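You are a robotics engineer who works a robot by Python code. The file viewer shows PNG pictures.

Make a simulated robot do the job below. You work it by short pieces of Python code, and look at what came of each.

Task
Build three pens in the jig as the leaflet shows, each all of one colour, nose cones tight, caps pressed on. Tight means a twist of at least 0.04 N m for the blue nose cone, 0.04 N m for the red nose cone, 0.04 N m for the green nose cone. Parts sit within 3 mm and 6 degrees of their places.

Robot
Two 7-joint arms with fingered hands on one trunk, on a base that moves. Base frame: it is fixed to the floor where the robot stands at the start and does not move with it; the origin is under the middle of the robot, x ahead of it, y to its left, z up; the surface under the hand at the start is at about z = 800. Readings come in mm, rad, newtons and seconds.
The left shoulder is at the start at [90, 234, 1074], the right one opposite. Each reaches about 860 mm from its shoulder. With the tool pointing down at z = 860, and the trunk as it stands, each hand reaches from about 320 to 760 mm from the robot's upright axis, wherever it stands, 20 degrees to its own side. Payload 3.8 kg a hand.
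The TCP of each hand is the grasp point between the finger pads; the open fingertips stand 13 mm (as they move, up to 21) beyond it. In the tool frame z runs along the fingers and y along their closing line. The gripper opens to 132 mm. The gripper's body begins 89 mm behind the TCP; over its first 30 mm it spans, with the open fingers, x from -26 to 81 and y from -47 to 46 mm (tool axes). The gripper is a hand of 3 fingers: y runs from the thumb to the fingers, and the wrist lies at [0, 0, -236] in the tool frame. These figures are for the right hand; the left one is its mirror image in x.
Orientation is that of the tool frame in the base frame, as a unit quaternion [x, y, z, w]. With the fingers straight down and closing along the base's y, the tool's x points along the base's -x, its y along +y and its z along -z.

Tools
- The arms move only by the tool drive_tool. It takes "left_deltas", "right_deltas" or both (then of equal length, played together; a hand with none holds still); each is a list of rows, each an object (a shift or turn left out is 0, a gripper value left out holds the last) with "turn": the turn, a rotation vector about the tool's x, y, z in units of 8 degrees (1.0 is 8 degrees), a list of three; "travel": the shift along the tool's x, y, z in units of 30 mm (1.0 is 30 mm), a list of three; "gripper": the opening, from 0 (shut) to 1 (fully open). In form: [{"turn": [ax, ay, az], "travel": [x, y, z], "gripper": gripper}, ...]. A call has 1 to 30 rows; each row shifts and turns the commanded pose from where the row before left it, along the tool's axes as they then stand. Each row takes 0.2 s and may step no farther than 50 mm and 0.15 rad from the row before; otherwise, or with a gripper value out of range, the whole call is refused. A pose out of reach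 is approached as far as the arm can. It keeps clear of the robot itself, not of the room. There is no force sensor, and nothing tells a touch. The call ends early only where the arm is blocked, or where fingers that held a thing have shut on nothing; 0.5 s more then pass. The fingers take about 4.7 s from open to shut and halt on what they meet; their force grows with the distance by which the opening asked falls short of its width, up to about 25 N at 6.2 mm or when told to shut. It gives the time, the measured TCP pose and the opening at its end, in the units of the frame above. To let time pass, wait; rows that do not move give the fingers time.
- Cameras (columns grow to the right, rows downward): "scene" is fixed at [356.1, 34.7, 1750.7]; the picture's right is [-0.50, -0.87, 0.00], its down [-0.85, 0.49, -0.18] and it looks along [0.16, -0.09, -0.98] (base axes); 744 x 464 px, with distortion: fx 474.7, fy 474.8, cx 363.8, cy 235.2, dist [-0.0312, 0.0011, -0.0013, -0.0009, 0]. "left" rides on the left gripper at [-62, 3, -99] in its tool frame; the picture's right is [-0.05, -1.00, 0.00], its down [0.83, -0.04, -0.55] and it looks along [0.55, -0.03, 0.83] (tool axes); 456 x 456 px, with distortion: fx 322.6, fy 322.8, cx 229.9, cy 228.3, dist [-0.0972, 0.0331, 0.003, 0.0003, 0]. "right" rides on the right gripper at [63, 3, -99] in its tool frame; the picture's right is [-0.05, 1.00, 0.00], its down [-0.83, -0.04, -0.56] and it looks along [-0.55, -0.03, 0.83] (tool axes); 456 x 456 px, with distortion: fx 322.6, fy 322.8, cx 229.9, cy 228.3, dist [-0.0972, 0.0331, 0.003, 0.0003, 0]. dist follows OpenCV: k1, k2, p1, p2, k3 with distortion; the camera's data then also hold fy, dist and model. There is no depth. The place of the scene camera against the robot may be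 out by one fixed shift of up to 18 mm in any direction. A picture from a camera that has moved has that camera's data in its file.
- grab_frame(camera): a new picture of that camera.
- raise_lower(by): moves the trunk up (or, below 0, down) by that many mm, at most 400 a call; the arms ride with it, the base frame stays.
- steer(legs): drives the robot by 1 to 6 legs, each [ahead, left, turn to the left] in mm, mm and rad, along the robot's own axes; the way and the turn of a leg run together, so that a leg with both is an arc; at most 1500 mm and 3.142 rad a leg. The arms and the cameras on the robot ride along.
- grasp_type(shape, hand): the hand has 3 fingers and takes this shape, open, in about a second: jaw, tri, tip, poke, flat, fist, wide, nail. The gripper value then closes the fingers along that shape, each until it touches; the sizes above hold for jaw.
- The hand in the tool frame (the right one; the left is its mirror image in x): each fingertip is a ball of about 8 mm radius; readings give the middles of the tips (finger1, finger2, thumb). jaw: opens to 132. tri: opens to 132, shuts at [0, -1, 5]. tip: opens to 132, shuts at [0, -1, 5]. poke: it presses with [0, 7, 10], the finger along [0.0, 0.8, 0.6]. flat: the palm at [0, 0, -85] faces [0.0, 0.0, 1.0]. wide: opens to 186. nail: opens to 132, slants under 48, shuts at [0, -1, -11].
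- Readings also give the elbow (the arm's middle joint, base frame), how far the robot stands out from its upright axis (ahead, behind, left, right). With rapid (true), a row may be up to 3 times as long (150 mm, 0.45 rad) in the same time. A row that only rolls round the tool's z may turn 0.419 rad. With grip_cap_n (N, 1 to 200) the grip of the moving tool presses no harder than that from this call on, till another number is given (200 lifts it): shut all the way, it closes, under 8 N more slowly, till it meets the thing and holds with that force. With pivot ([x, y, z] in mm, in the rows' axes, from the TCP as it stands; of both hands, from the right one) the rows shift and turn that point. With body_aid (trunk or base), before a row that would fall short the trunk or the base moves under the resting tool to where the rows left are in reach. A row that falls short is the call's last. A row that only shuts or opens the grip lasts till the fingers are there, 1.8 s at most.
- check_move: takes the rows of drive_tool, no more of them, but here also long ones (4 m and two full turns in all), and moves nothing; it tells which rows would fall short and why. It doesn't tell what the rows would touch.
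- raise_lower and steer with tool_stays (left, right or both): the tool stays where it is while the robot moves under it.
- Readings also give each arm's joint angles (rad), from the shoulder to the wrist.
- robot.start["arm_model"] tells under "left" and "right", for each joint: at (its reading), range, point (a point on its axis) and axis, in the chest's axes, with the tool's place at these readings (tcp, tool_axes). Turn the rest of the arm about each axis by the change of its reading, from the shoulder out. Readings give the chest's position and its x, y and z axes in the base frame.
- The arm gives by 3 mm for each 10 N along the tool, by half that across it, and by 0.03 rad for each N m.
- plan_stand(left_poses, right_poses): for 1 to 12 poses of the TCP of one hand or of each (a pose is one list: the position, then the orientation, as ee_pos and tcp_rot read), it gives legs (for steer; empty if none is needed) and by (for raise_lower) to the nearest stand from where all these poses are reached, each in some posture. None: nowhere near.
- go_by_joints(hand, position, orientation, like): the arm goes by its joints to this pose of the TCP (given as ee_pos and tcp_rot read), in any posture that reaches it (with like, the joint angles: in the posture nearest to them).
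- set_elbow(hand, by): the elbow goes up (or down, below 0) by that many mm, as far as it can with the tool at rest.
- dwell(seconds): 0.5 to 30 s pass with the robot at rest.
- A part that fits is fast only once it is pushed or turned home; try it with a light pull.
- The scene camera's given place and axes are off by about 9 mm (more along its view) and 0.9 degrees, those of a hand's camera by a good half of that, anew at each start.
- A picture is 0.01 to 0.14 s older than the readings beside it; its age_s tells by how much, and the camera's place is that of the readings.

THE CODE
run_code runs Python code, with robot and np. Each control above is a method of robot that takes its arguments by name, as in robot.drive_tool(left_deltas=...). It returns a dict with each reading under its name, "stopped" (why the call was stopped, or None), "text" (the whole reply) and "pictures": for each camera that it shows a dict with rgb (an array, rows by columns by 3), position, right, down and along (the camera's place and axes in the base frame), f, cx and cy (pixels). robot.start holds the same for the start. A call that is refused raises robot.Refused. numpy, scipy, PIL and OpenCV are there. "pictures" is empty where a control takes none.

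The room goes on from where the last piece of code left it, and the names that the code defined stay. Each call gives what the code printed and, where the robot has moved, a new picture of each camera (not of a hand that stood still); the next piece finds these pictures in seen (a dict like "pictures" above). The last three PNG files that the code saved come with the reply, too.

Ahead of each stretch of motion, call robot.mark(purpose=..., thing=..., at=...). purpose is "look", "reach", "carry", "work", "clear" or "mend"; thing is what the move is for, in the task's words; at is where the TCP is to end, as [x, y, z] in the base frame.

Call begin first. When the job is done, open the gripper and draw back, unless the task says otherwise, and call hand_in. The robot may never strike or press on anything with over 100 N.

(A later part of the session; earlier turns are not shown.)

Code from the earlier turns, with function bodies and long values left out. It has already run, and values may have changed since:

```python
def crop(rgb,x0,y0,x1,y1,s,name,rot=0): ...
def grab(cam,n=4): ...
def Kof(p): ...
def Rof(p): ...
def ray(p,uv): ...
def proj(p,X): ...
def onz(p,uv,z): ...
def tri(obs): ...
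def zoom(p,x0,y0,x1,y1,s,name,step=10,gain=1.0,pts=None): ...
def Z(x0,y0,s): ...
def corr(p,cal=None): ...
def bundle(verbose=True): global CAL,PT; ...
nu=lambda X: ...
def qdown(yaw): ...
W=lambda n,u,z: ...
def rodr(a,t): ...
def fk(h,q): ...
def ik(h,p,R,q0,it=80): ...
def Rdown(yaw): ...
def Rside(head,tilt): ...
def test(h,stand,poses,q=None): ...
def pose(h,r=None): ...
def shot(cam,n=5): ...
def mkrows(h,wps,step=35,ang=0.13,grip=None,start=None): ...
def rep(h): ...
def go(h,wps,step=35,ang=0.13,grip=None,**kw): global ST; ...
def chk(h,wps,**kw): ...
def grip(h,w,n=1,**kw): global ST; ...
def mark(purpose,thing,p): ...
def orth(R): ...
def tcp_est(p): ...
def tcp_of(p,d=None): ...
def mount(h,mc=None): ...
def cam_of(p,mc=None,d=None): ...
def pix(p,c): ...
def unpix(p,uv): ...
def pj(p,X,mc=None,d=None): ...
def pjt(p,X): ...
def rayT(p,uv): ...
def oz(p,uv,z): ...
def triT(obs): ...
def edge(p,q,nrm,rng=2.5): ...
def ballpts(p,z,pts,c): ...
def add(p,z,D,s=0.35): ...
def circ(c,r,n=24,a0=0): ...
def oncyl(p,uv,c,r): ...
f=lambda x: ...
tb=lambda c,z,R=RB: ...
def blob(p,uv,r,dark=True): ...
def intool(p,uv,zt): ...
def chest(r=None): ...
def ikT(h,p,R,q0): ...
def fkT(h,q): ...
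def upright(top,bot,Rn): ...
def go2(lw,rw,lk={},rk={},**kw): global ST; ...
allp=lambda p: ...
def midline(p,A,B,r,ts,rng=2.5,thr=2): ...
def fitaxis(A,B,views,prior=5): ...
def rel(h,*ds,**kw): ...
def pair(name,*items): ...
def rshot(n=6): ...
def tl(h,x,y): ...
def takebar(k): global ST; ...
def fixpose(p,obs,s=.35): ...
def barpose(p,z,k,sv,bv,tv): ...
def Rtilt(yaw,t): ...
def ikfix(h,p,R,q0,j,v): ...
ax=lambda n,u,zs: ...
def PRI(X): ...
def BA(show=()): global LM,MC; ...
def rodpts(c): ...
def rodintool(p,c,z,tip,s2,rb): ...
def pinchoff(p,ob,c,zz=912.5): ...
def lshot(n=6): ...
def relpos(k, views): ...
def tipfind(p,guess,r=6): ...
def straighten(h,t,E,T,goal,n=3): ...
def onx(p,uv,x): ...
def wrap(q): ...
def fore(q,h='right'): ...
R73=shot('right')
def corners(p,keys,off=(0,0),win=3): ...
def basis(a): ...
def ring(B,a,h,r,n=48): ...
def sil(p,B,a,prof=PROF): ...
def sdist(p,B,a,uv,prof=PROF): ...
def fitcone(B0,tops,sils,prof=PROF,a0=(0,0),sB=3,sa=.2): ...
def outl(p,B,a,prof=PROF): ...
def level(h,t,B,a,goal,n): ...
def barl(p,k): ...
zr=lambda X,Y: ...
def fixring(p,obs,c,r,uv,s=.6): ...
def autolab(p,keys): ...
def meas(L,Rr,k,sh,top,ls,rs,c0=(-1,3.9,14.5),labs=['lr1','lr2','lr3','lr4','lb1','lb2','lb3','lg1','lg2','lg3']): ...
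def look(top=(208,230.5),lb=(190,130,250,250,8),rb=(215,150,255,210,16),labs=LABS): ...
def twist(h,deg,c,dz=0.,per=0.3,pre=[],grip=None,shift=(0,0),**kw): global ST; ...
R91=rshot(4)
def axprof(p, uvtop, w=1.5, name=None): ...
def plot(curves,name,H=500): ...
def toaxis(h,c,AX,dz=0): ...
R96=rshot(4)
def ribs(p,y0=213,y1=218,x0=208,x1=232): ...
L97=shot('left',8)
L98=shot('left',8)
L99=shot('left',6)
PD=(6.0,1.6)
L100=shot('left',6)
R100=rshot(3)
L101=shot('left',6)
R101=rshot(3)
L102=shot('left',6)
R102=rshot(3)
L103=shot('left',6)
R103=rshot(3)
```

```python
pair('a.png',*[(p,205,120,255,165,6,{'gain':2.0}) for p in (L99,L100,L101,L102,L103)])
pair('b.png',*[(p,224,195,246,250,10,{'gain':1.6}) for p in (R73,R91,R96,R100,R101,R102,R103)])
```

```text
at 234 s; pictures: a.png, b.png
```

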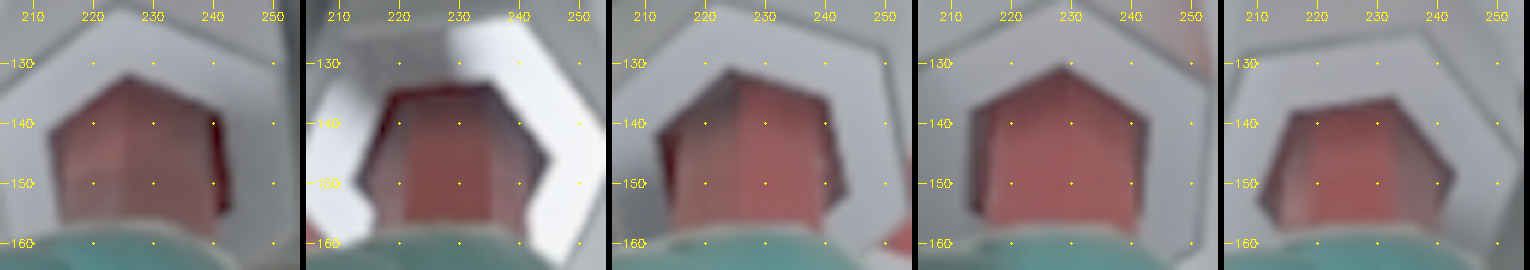

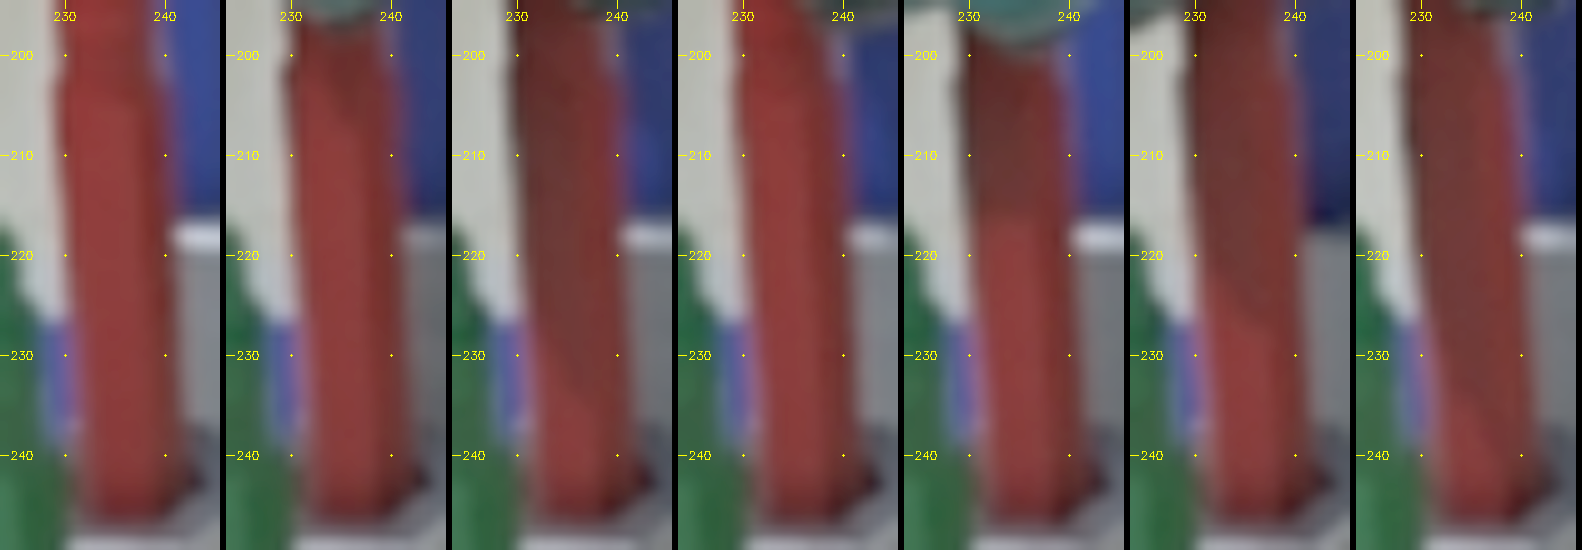

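```python
grip('left',19,1)
L104=shot('left',8)
pair('b.png',(L97,205,185,255,275,10,{'gain':2.0}),(L104,205,185,255,275,10,{'gain':2.0}))
```

```text
left t 235.7 pos [431.8  80.7 925.8] err [-0.7 -2.  -1.4] rot err deg [-0.07  0.22 -0.12] w 19.2 q [1.951, 1.166, -1.031, 2.332, -1.285, 1.679, -2.74] tips [[-12.1, 16.6, 5.3], [11.9, 16.8, 5.6], [-0.5, -18.3, 4.3]] stopped None
at 236 s; pictures: scene, left, b.png
```

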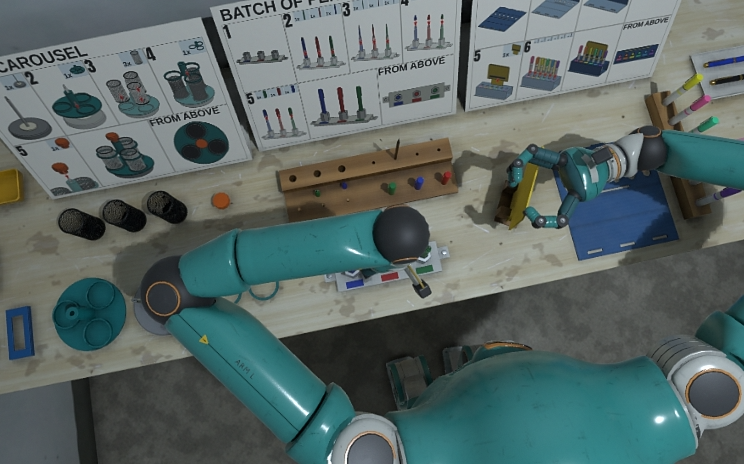

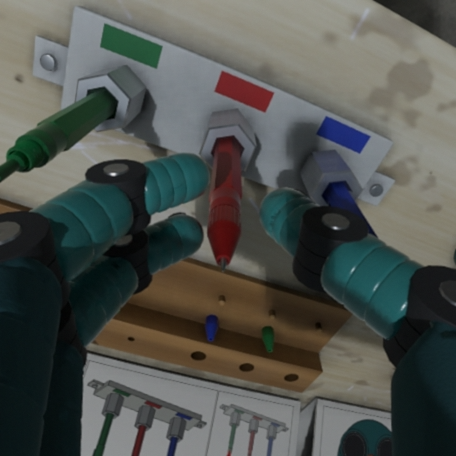

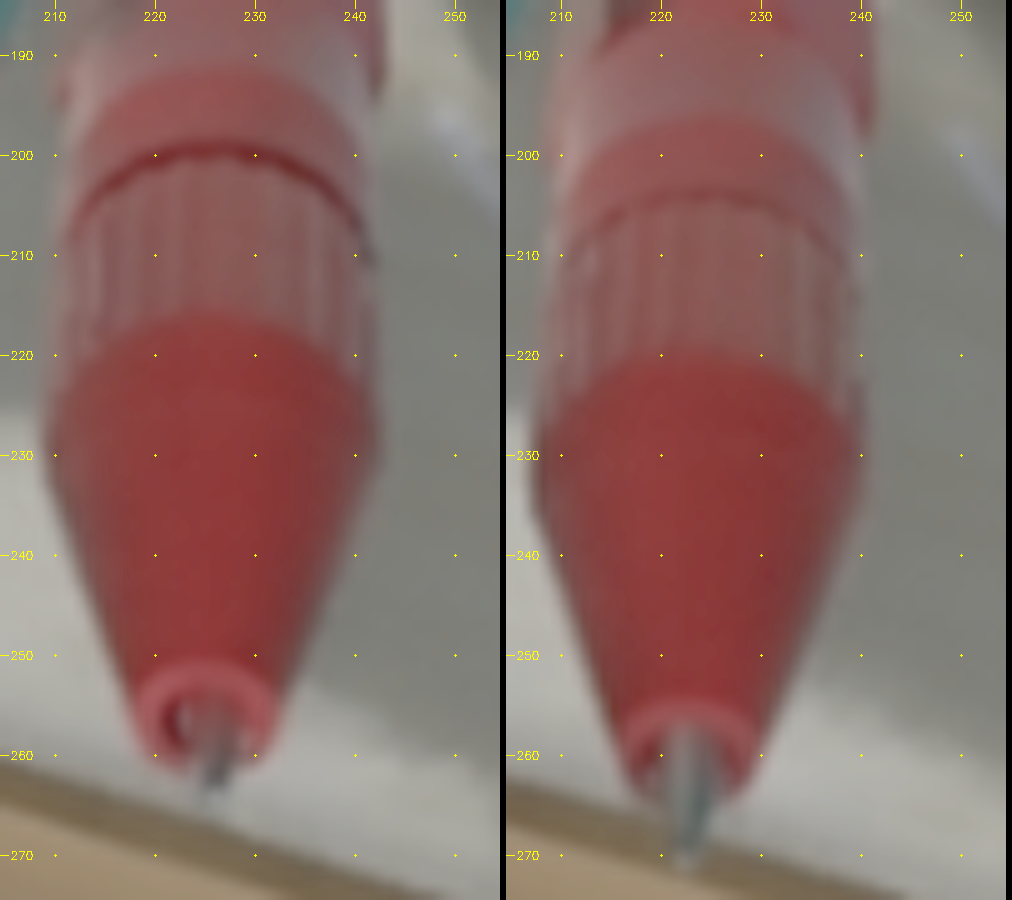

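```python
PD=(6.2,1.3);AX=(439.3,83.7)
twist('left',-270,PD,pre=[toaxis('left',PD,AX,-0.5)],per=0.305)
L105=shot('left',8);R105=rshot(3)
fixpose(L105,autolab(L105,['lr1','lr2','lr3','lr4']));t,R=tcp_of(L105);print(t,R.T@(LM['topR']+[0,.55,0]-t))
pair('b.png',(L98,205,185,255,275,10,{'gain':2.0}),(L105,205,185,255,275,10,{'gain':2.0}),(R105,220,150,250,210,14,{'gain':1.6}))
```

```text
left t 239.7 pos [438.6  89.  925.8] err [ 0.1 -1.  -0.9] rot err deg [-0.    0.51  0.26] w 19.6 q [2.283, 1.267, -1.44, 2.323, -1.216, 1.447, 1.861] tips [[-11.2, 17.2, 4.9], [11.9, 16.8, 5.6], [-0.7, -19.4, 4.4]] stopped None
yaw 109.0 axis cmd [439.3  83.7 926.7]
pose fix [ 0.28 -2.03  0.44] res px 0.47
[438.52080257  86.97857856 926.16786356] [5.71905233 0.65757117 3.28167887]
at 240 s; pictures: scene, left, b.png
```

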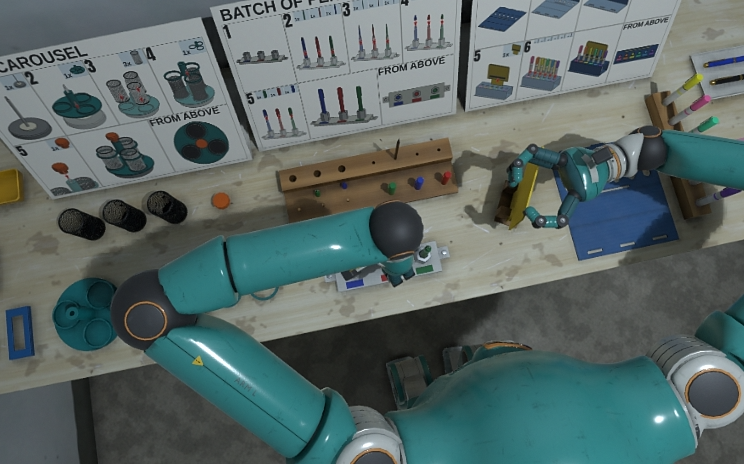

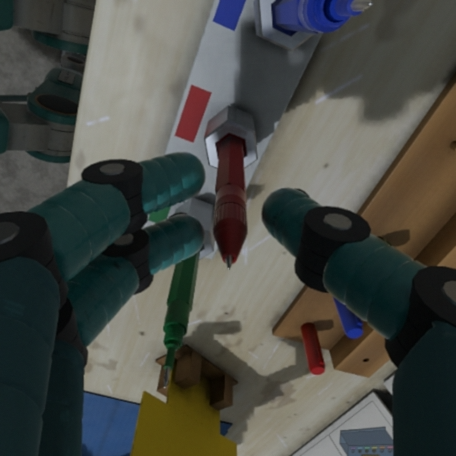

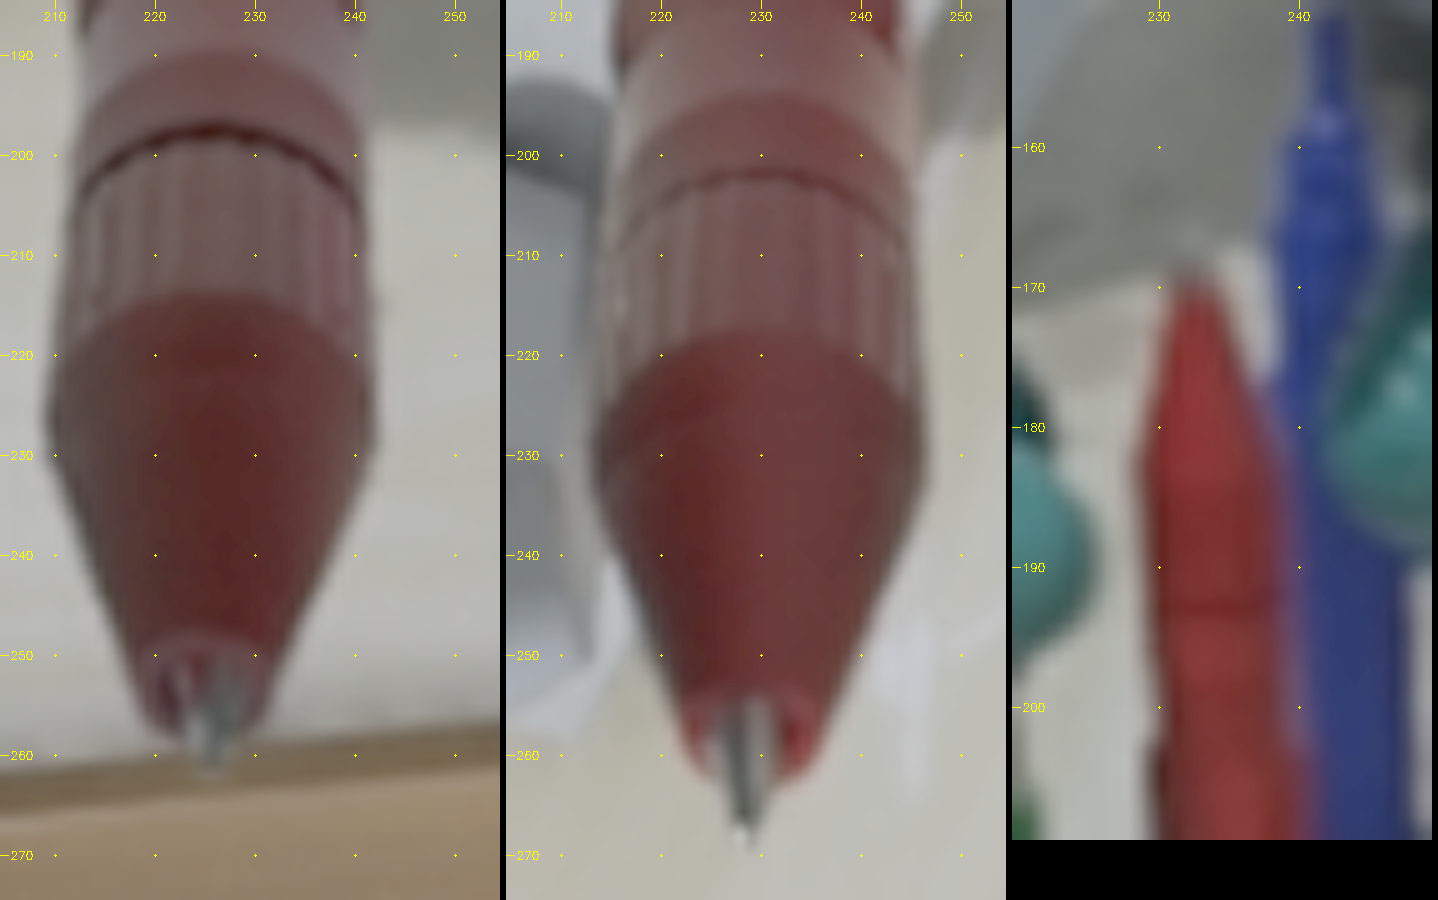

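```python
grip('left',0,1,grip_cap_n=12)
L106=shot('left',6)
PD=(6.0,1.3)
twist('left',80,PD,per=0.28)
L107=shot('left',6);R107=rshot(3)
plot([ribs(p,211.5,215.5,212,230) for p in (L106,L107)],'a.png',300)
pair('b.png',(L106,200,195,250,275,10,{'gain':2.0}),(L107,200,195,250,275,10,{'gain':2.0}),(R107,220,150,250,250,8,{'gain':1.6}))
```

```text
left t 241.2 pos [438.5  88.9 925.8] err [-0.  -1.1 -0.9] rot err deg [-0.05  0.41  0.09] w 2.8 q [2.283, 1.267, -1.44, 2.323, -1.216, 1.447, 1.859] tips [[-12.0, 0.7, 2.5], [12.7, 11.5, 6.0], [-0.1, -7.9, 2.7]] stopped None
left t 242.7 pos [446.   84.8 924.8] err [ 0.9 -0.8 -1.9] rot err deg [ 0.06  0.15 -0.25] w 2.7 q [2.176, 1.236, -1.325, 2.297, -1.25, 1.513, 0.475] tips [[-12.0, 0.7, 2.5], [12.1, 11.0, 5.8], [-0.6, -8.6, 2.8]] stopped None
yaw 29.0 axis cmd [439.2  83.9 926.7]
at 243 s; pictures: scene, right, left, a.png, b.png
```

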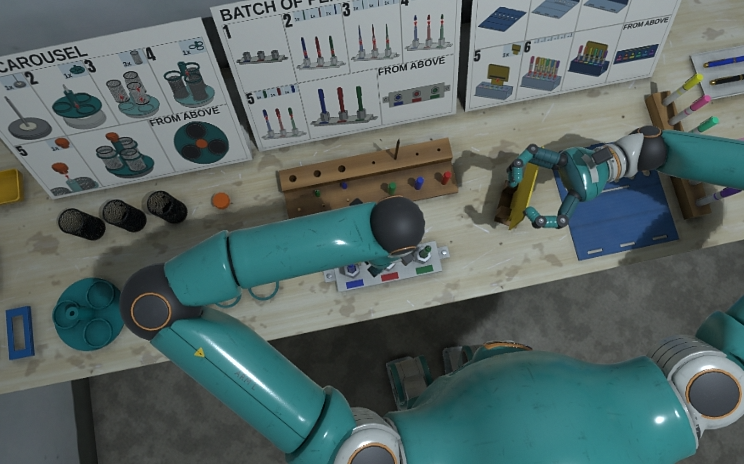

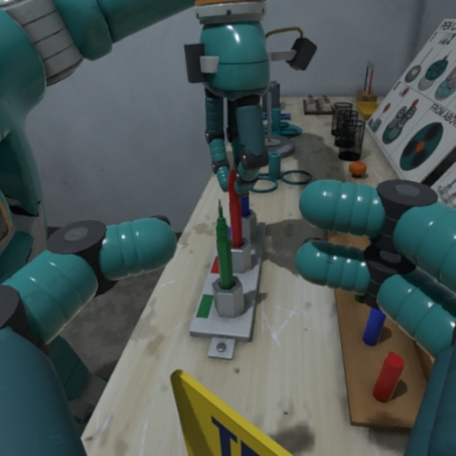

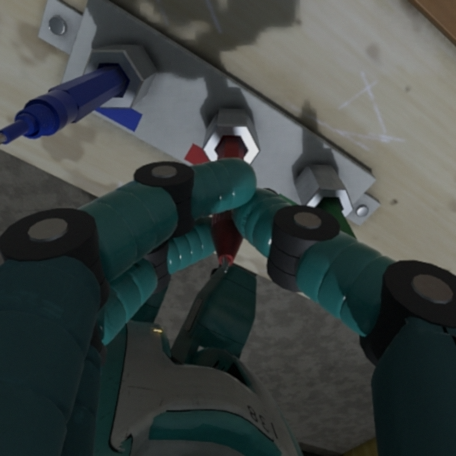

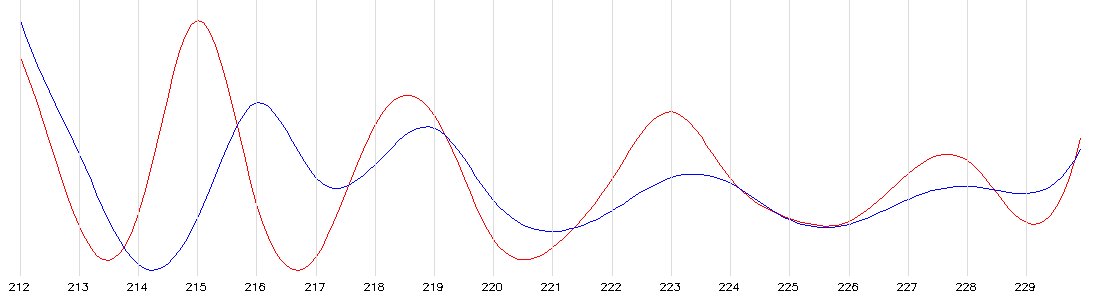

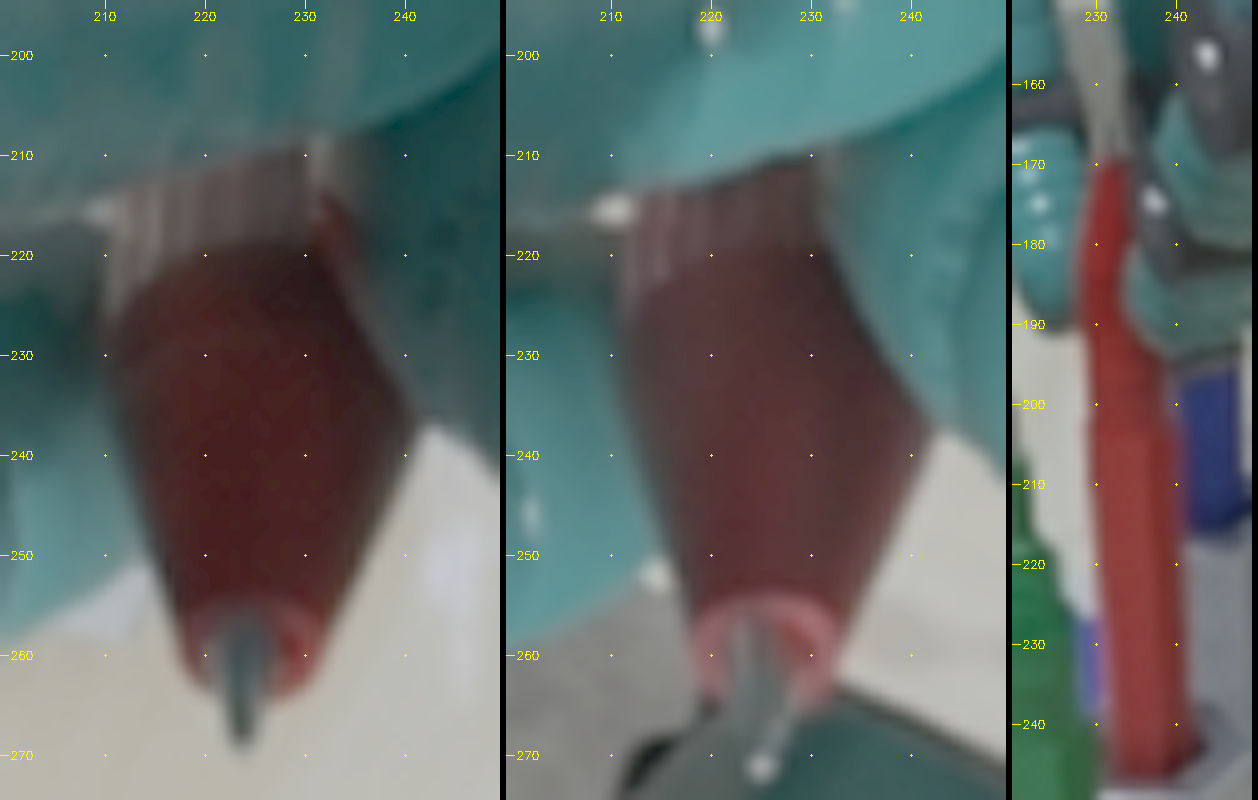

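```python
def step(deg,prev,PD=PD,y=(213.5,218),**kw):
    twist('left',deg,PD,per=0.2,**kw)
    L=shot('left',6);Rr=rshot(3)
    plot([ribs(p,*y,212,230) for p in (prev,L)],'a.png',300)
    pair('b.png',(prev,200,195,250,275,10,{'gain':2.0}),(L,200,195,250,275,10,{'gain':2.0}),(L,205,120,255,165,8,{'gain':2.0}),(Rr,210,140,255,260,6,{'gain':1.6}));return L
L108=step(44,L107)
```

```text
left t 243.9 pos [445.4  79.6 924.4] err [ 0.7 -1.4 -2.3] rot err deg [-0.12  0.23 -0.2 ] w 2.7 q [2.122, 1.21, -1.255, 2.29, -1.26, 1.552, -0.271] tips [[-12.0, 0.7, 2.5], [12.1, 11.0, 5.8], [-0.6, -8.6, 2.8]] stopped None
yaw -15.0 axis cmd [439.2  83.9 926.7]
at 244 s; pictures: scene, left, a.png, b.png
```

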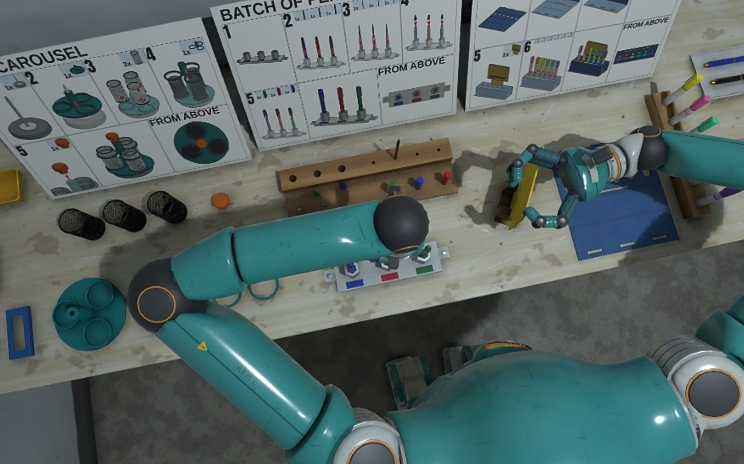

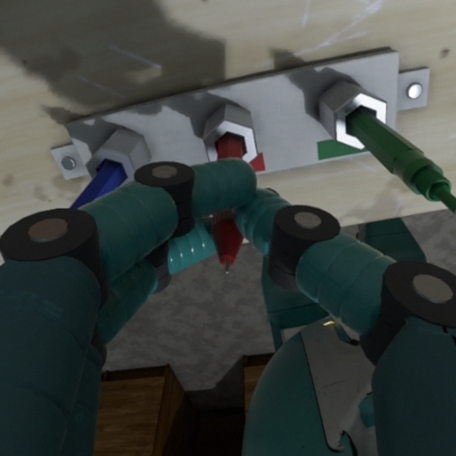

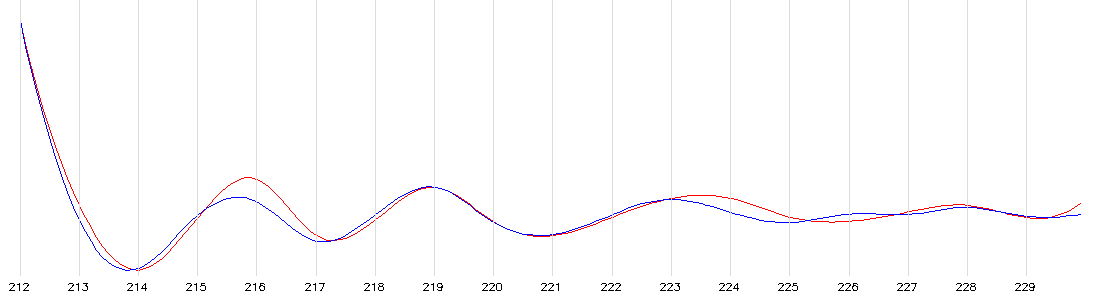

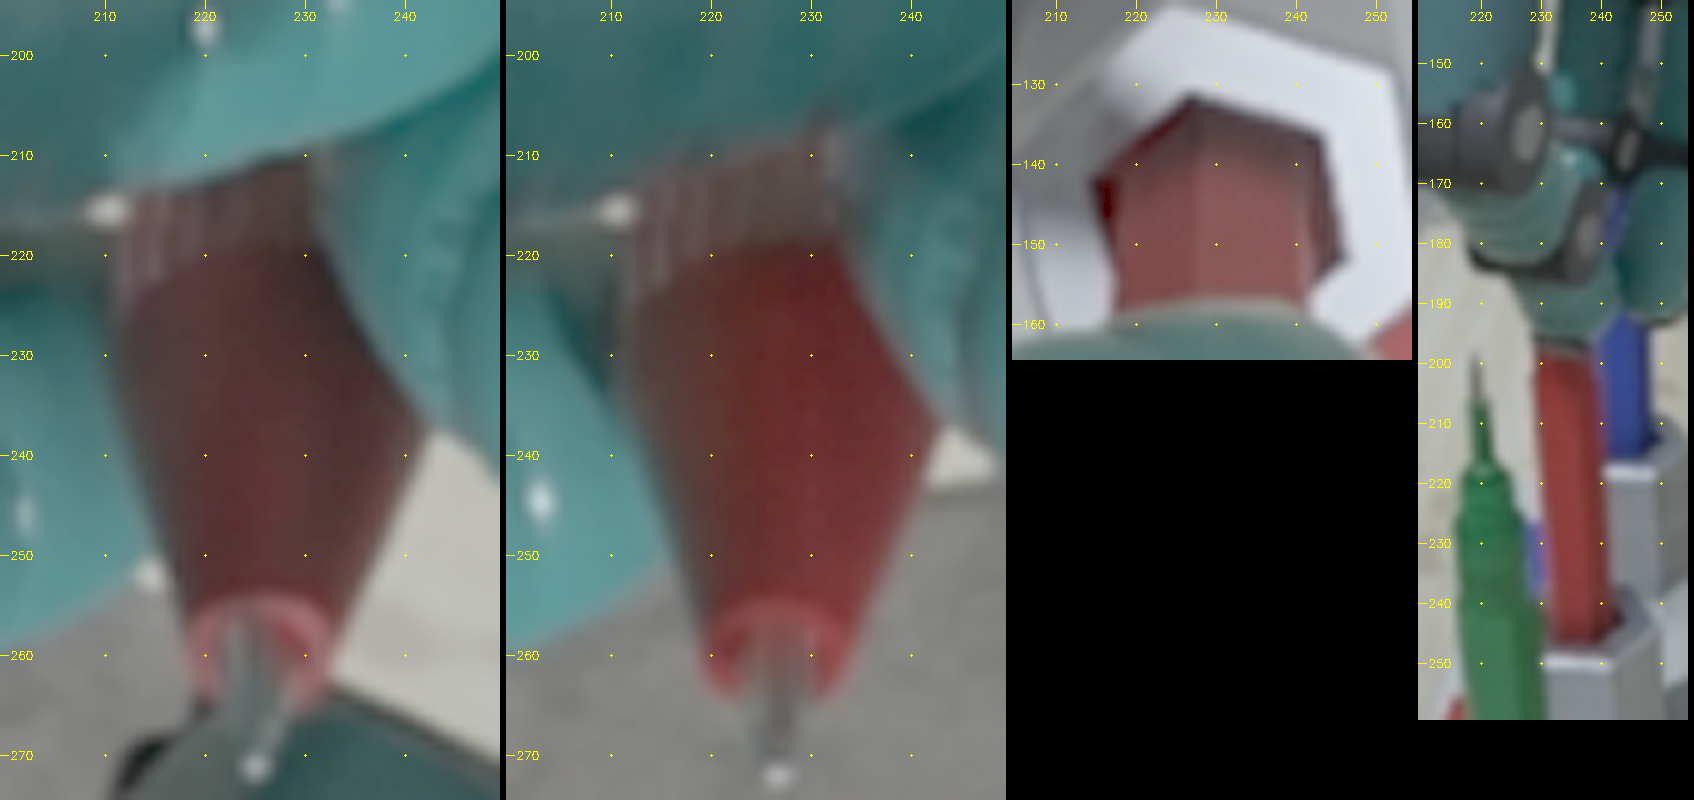

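```python
L109=step(44,L108)
```

```text
left t 245.1 pos [441.9  76.1 924.1] err [ 0.7 -1.9 -2.6] rot err deg [0.15 0.07 0.02] w 2.5 q [2.096, 1.189, -1.213, 2.299, -1.265, 1.578, -1.004] tips [[-12.0, 0.7, 2.5], [11.8, 10.8, 5.0], [-0.6, -8.6, 2.8]] stopped None
yaw -59.0 axis cmd [439.2  83.9 926.7]
at 245 s; pictures: scene, right, left, a.png, b.png
```

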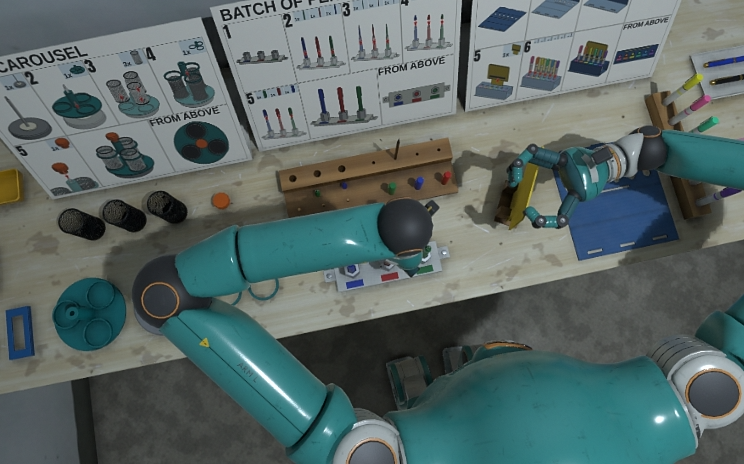

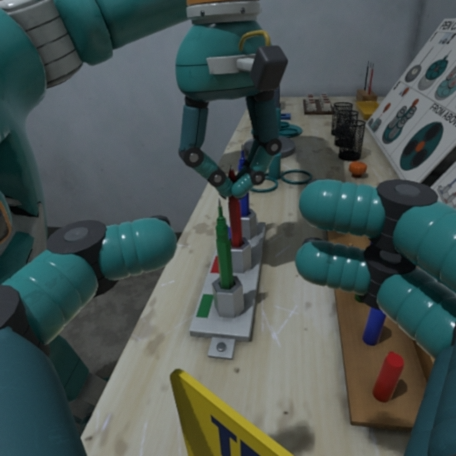

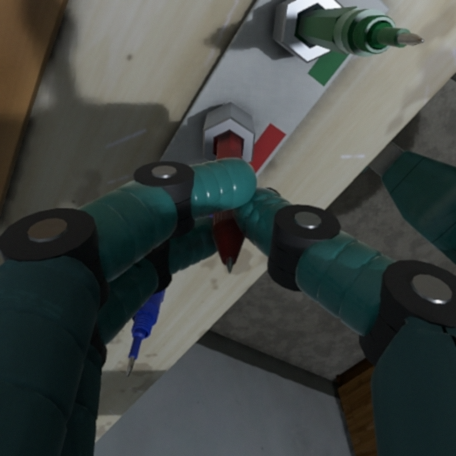

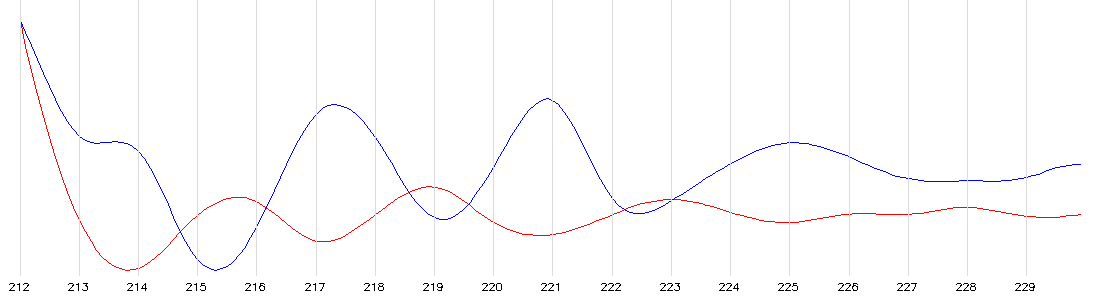

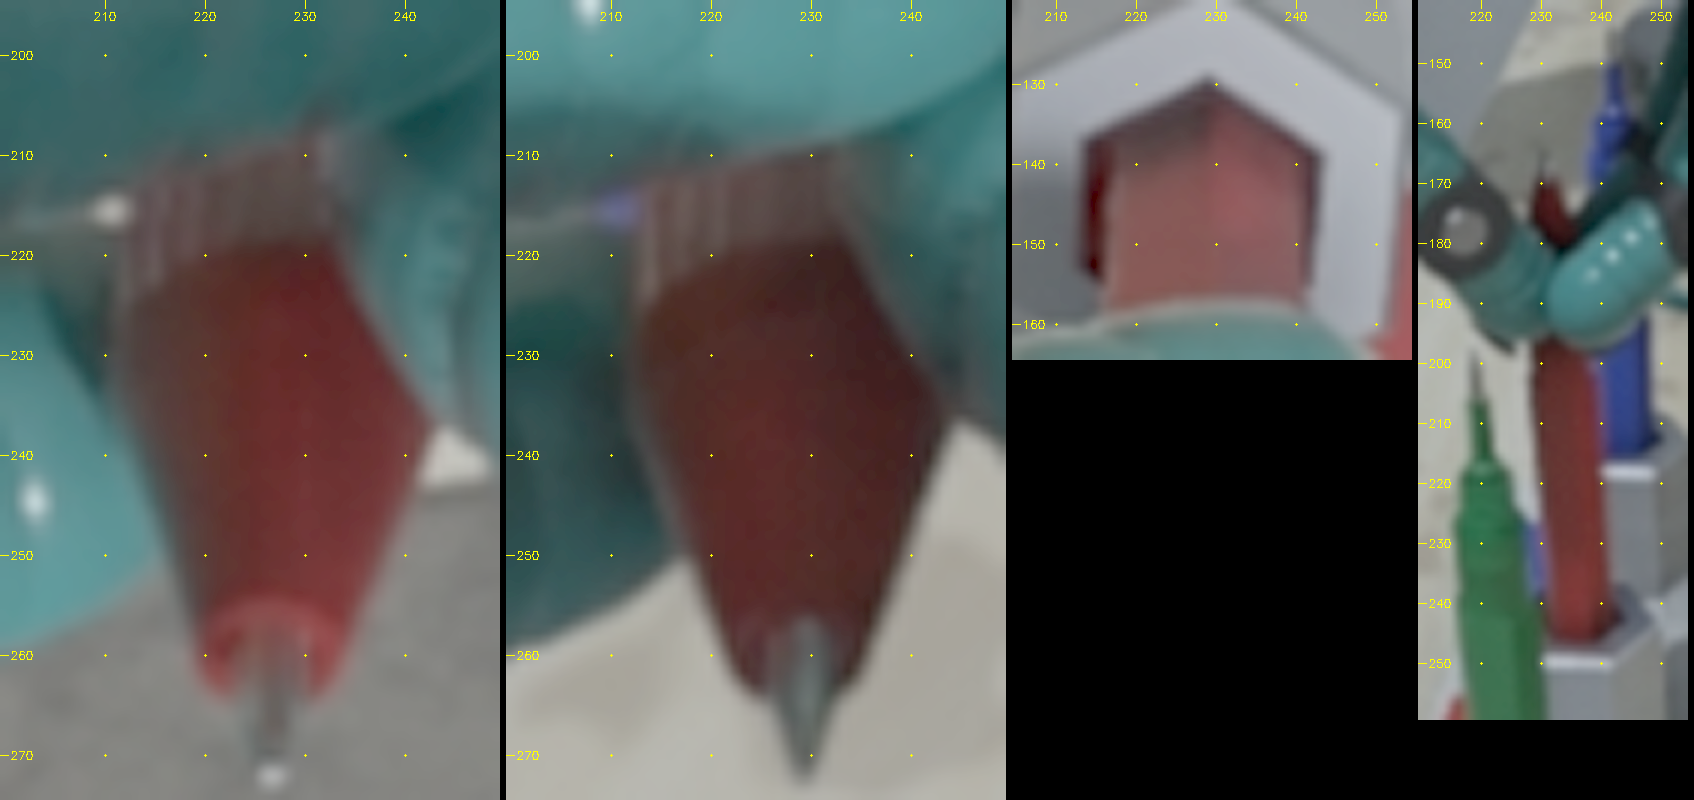

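```python
L110=step(44,L109,pre=[(0.6,0,0)])
```

```text
left t 246.5 pos [437.9  75.  925.7] err [ 0.6 -3.4 -1. ] rot err deg [-0.41  0.06 -0.33] w 2.5 q [2.032, 1.173, -1.138, 2.313, -1.281, 1.613, -1.754] tips [[-12.0, 0.7, 2.5], [12.1, 11.2, 4.9], [0.3, -7.5, 3.1]] stopped None
yaw -103.0 axis cmd [439.8  83.9 926.7]
at 247 s; pictures: scene, right, left, a.png, b.png
```

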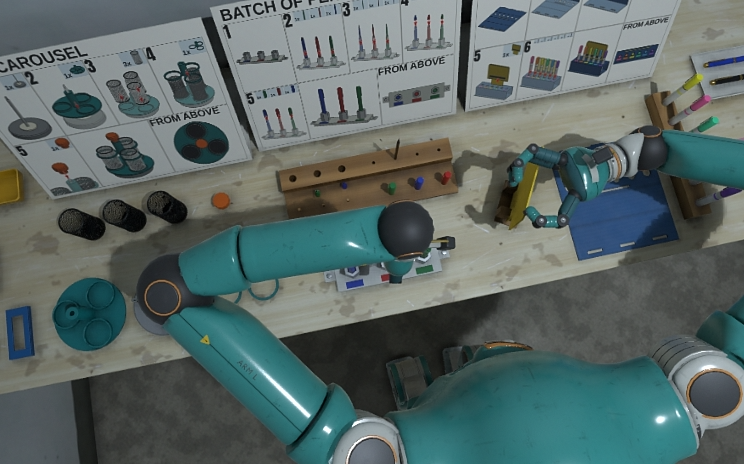

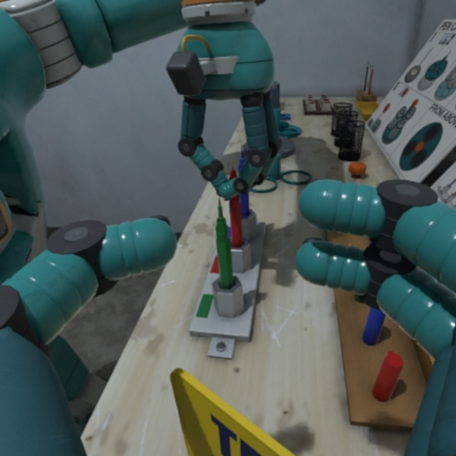

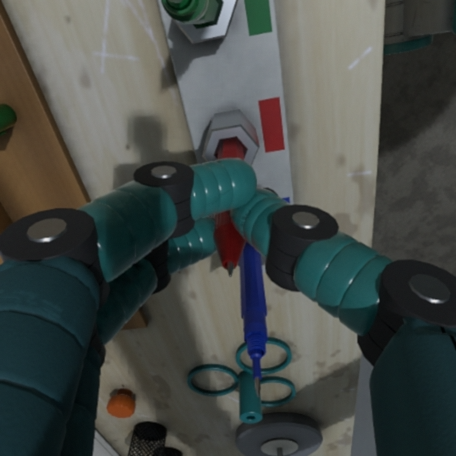

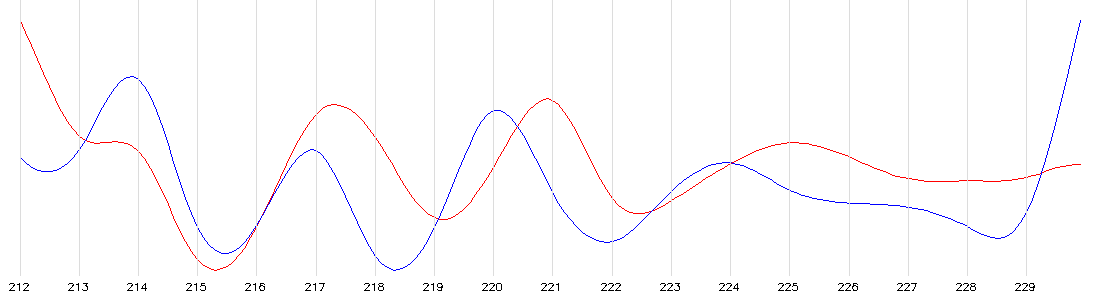

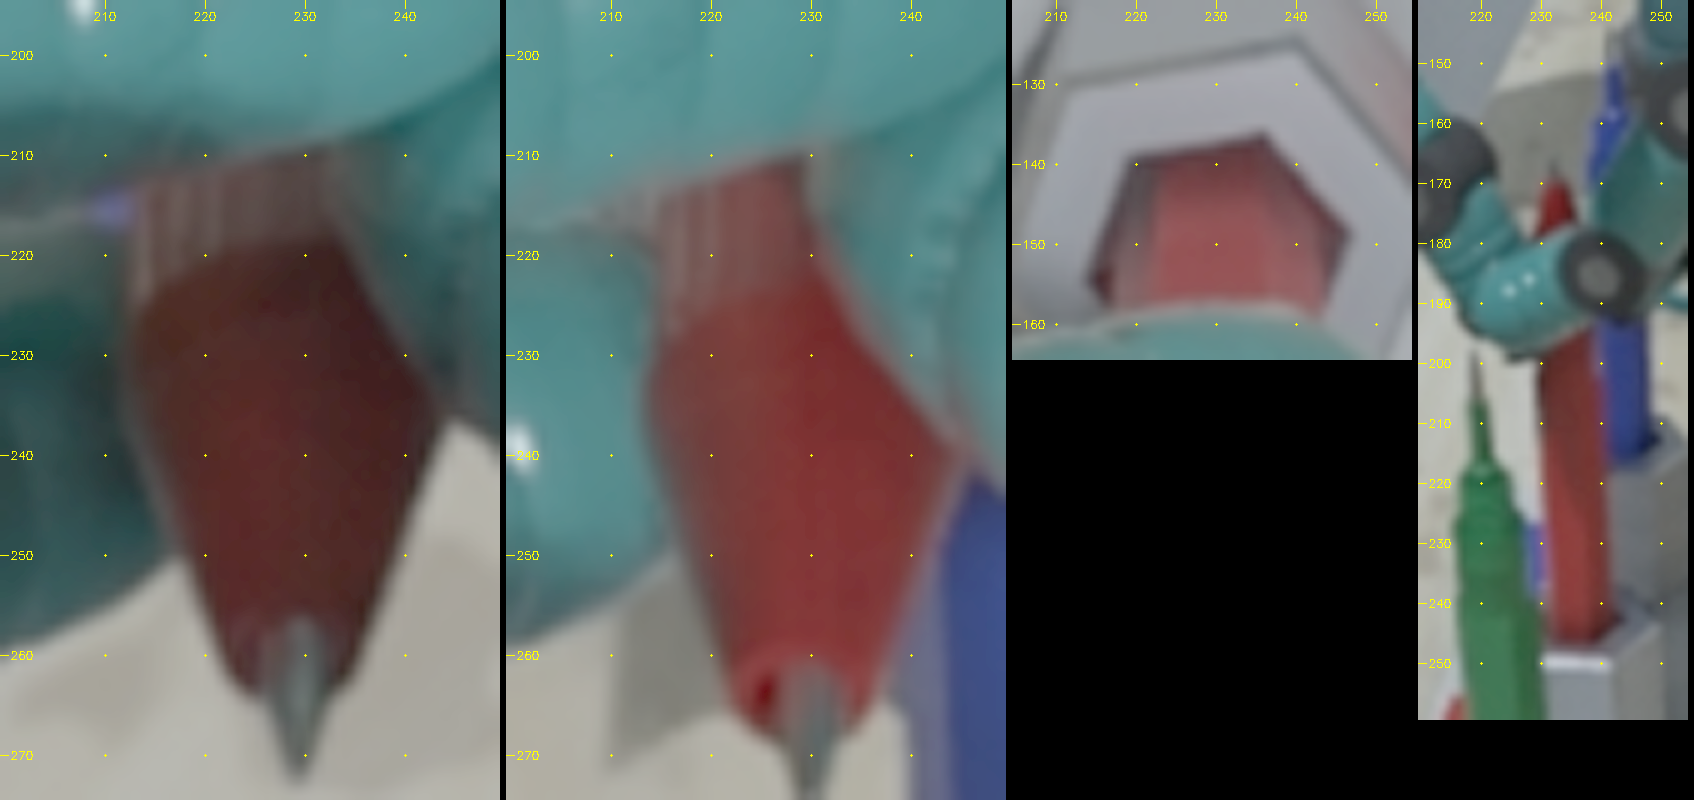

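```python
L111=step(9,L110,y=(215,221))
```

```text
left t 247.1 pos [435.1  76.4 925.1] err [-1.3 -2.5 -1.6] rot err deg [-0.09 -0.24 -0.46] w 2.6 q [2.019, 1.168, -1.121, 2.32, -1.285, 1.627, -1.899] tips [[-12.0, 0.7, 2.5], [12.1, 11.2, 4.9], [0.3, -7.5, 3.1]] stopped None
yaw -112.0 axis cmd [439.8  83.9 926.7]
at 247 s; pictures: scene, right, left, a.png, b.png
```

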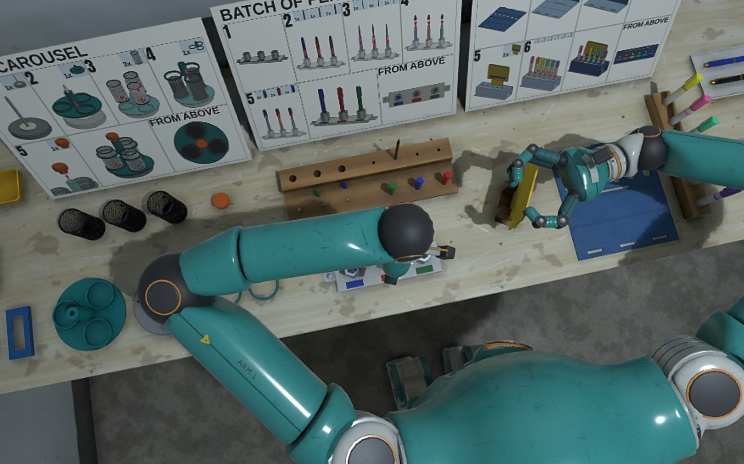

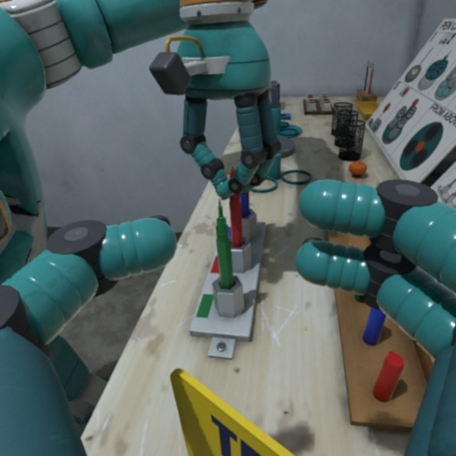

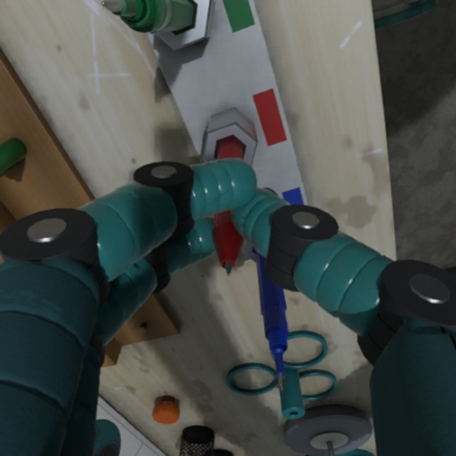

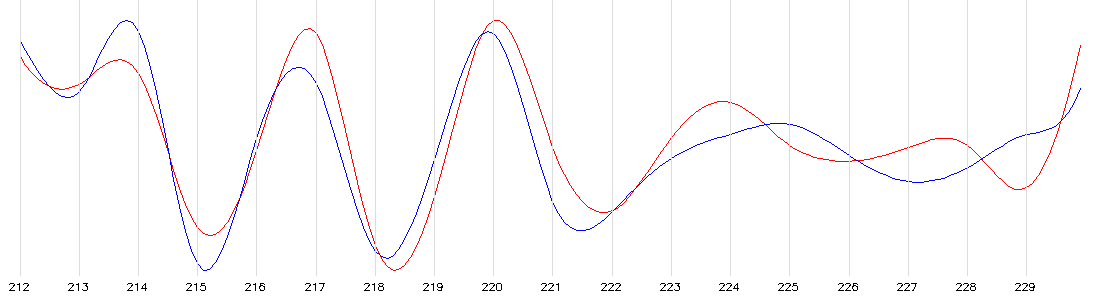

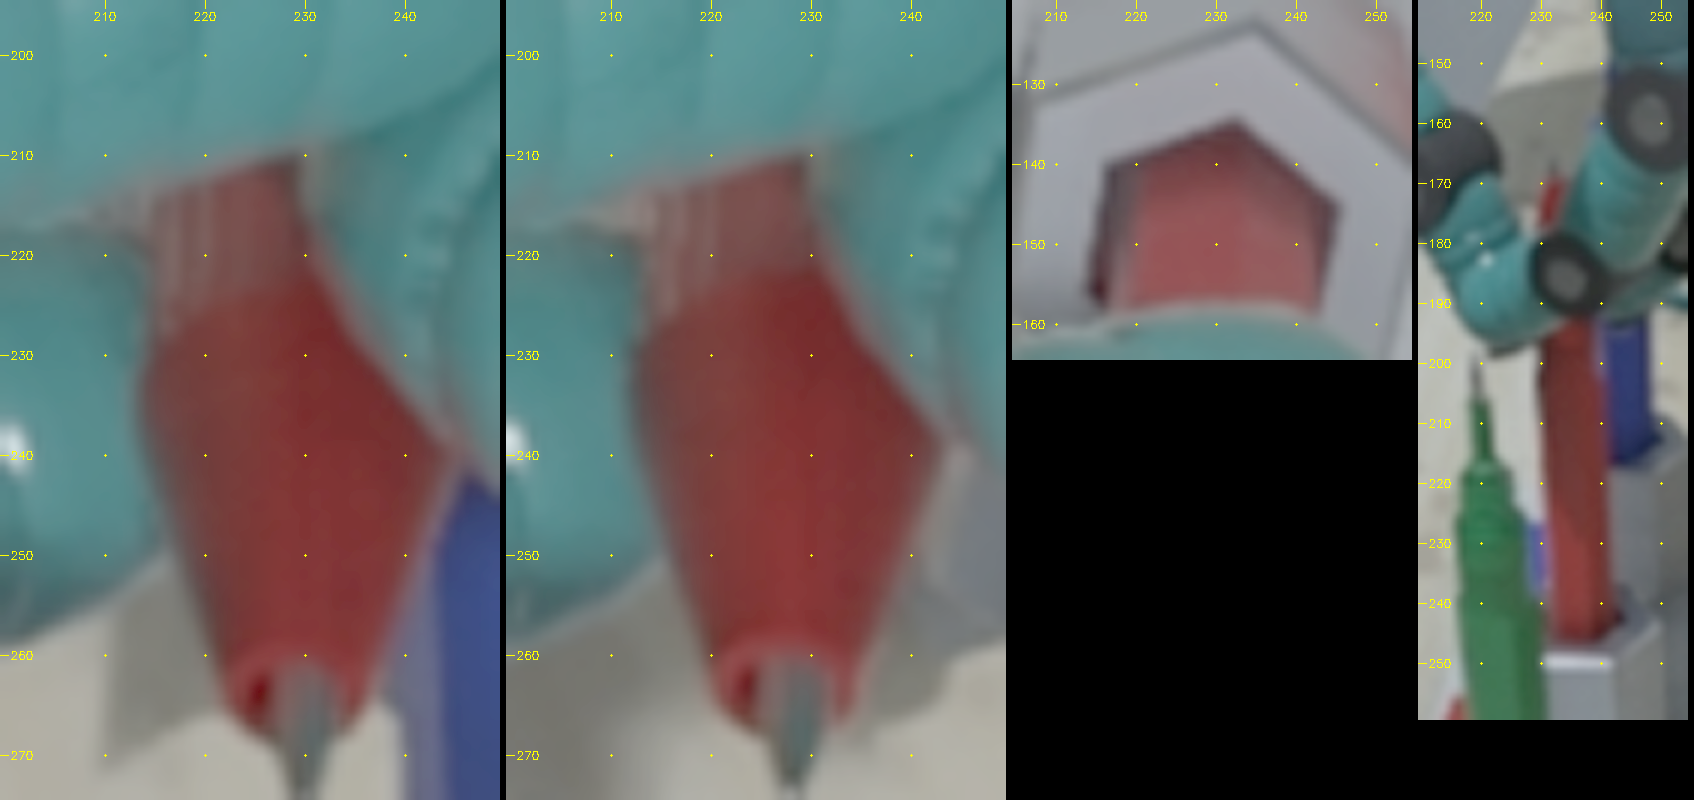

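```python
grip('left',0,1,grip_cap_n=16)
L112=shot('left',6)
L113=step(18,L112,y=(215,221))
```

```text
left t 247.7 pos [435.1  76.4 925.1] err [-1.3 -2.5 -1.6] rot err deg [ 0.07 -0.25 -0.46] w 1.9 q [2.019, 1.168, -1.121, 2.32, -1.285, 1.627, -1.901] tips [[-11.6, -0.6, 1.2], [12.1, 11.2, 4.9], [0.3, -7.5, 3.1]] stopped None
left t 248.5 pos [435.9  77.6 925.5] err [ 0.9 -2.5 -1.2] rot err deg [-0.16  0.03 -0.13] w 2.1 q [1.986, 1.166, -1.079, 2.323, -1.286, 1.651, -2.204] tips [[-11.6, -0.6, 1.2], [12.1, 11.2, 4.9], [0.3, -7.5, 3.1]] stopped None
yaw -130.0 axis cmd [439.8  83.9 926.7]
at 248 s; pictures: scene, left, a.png, b.png
```

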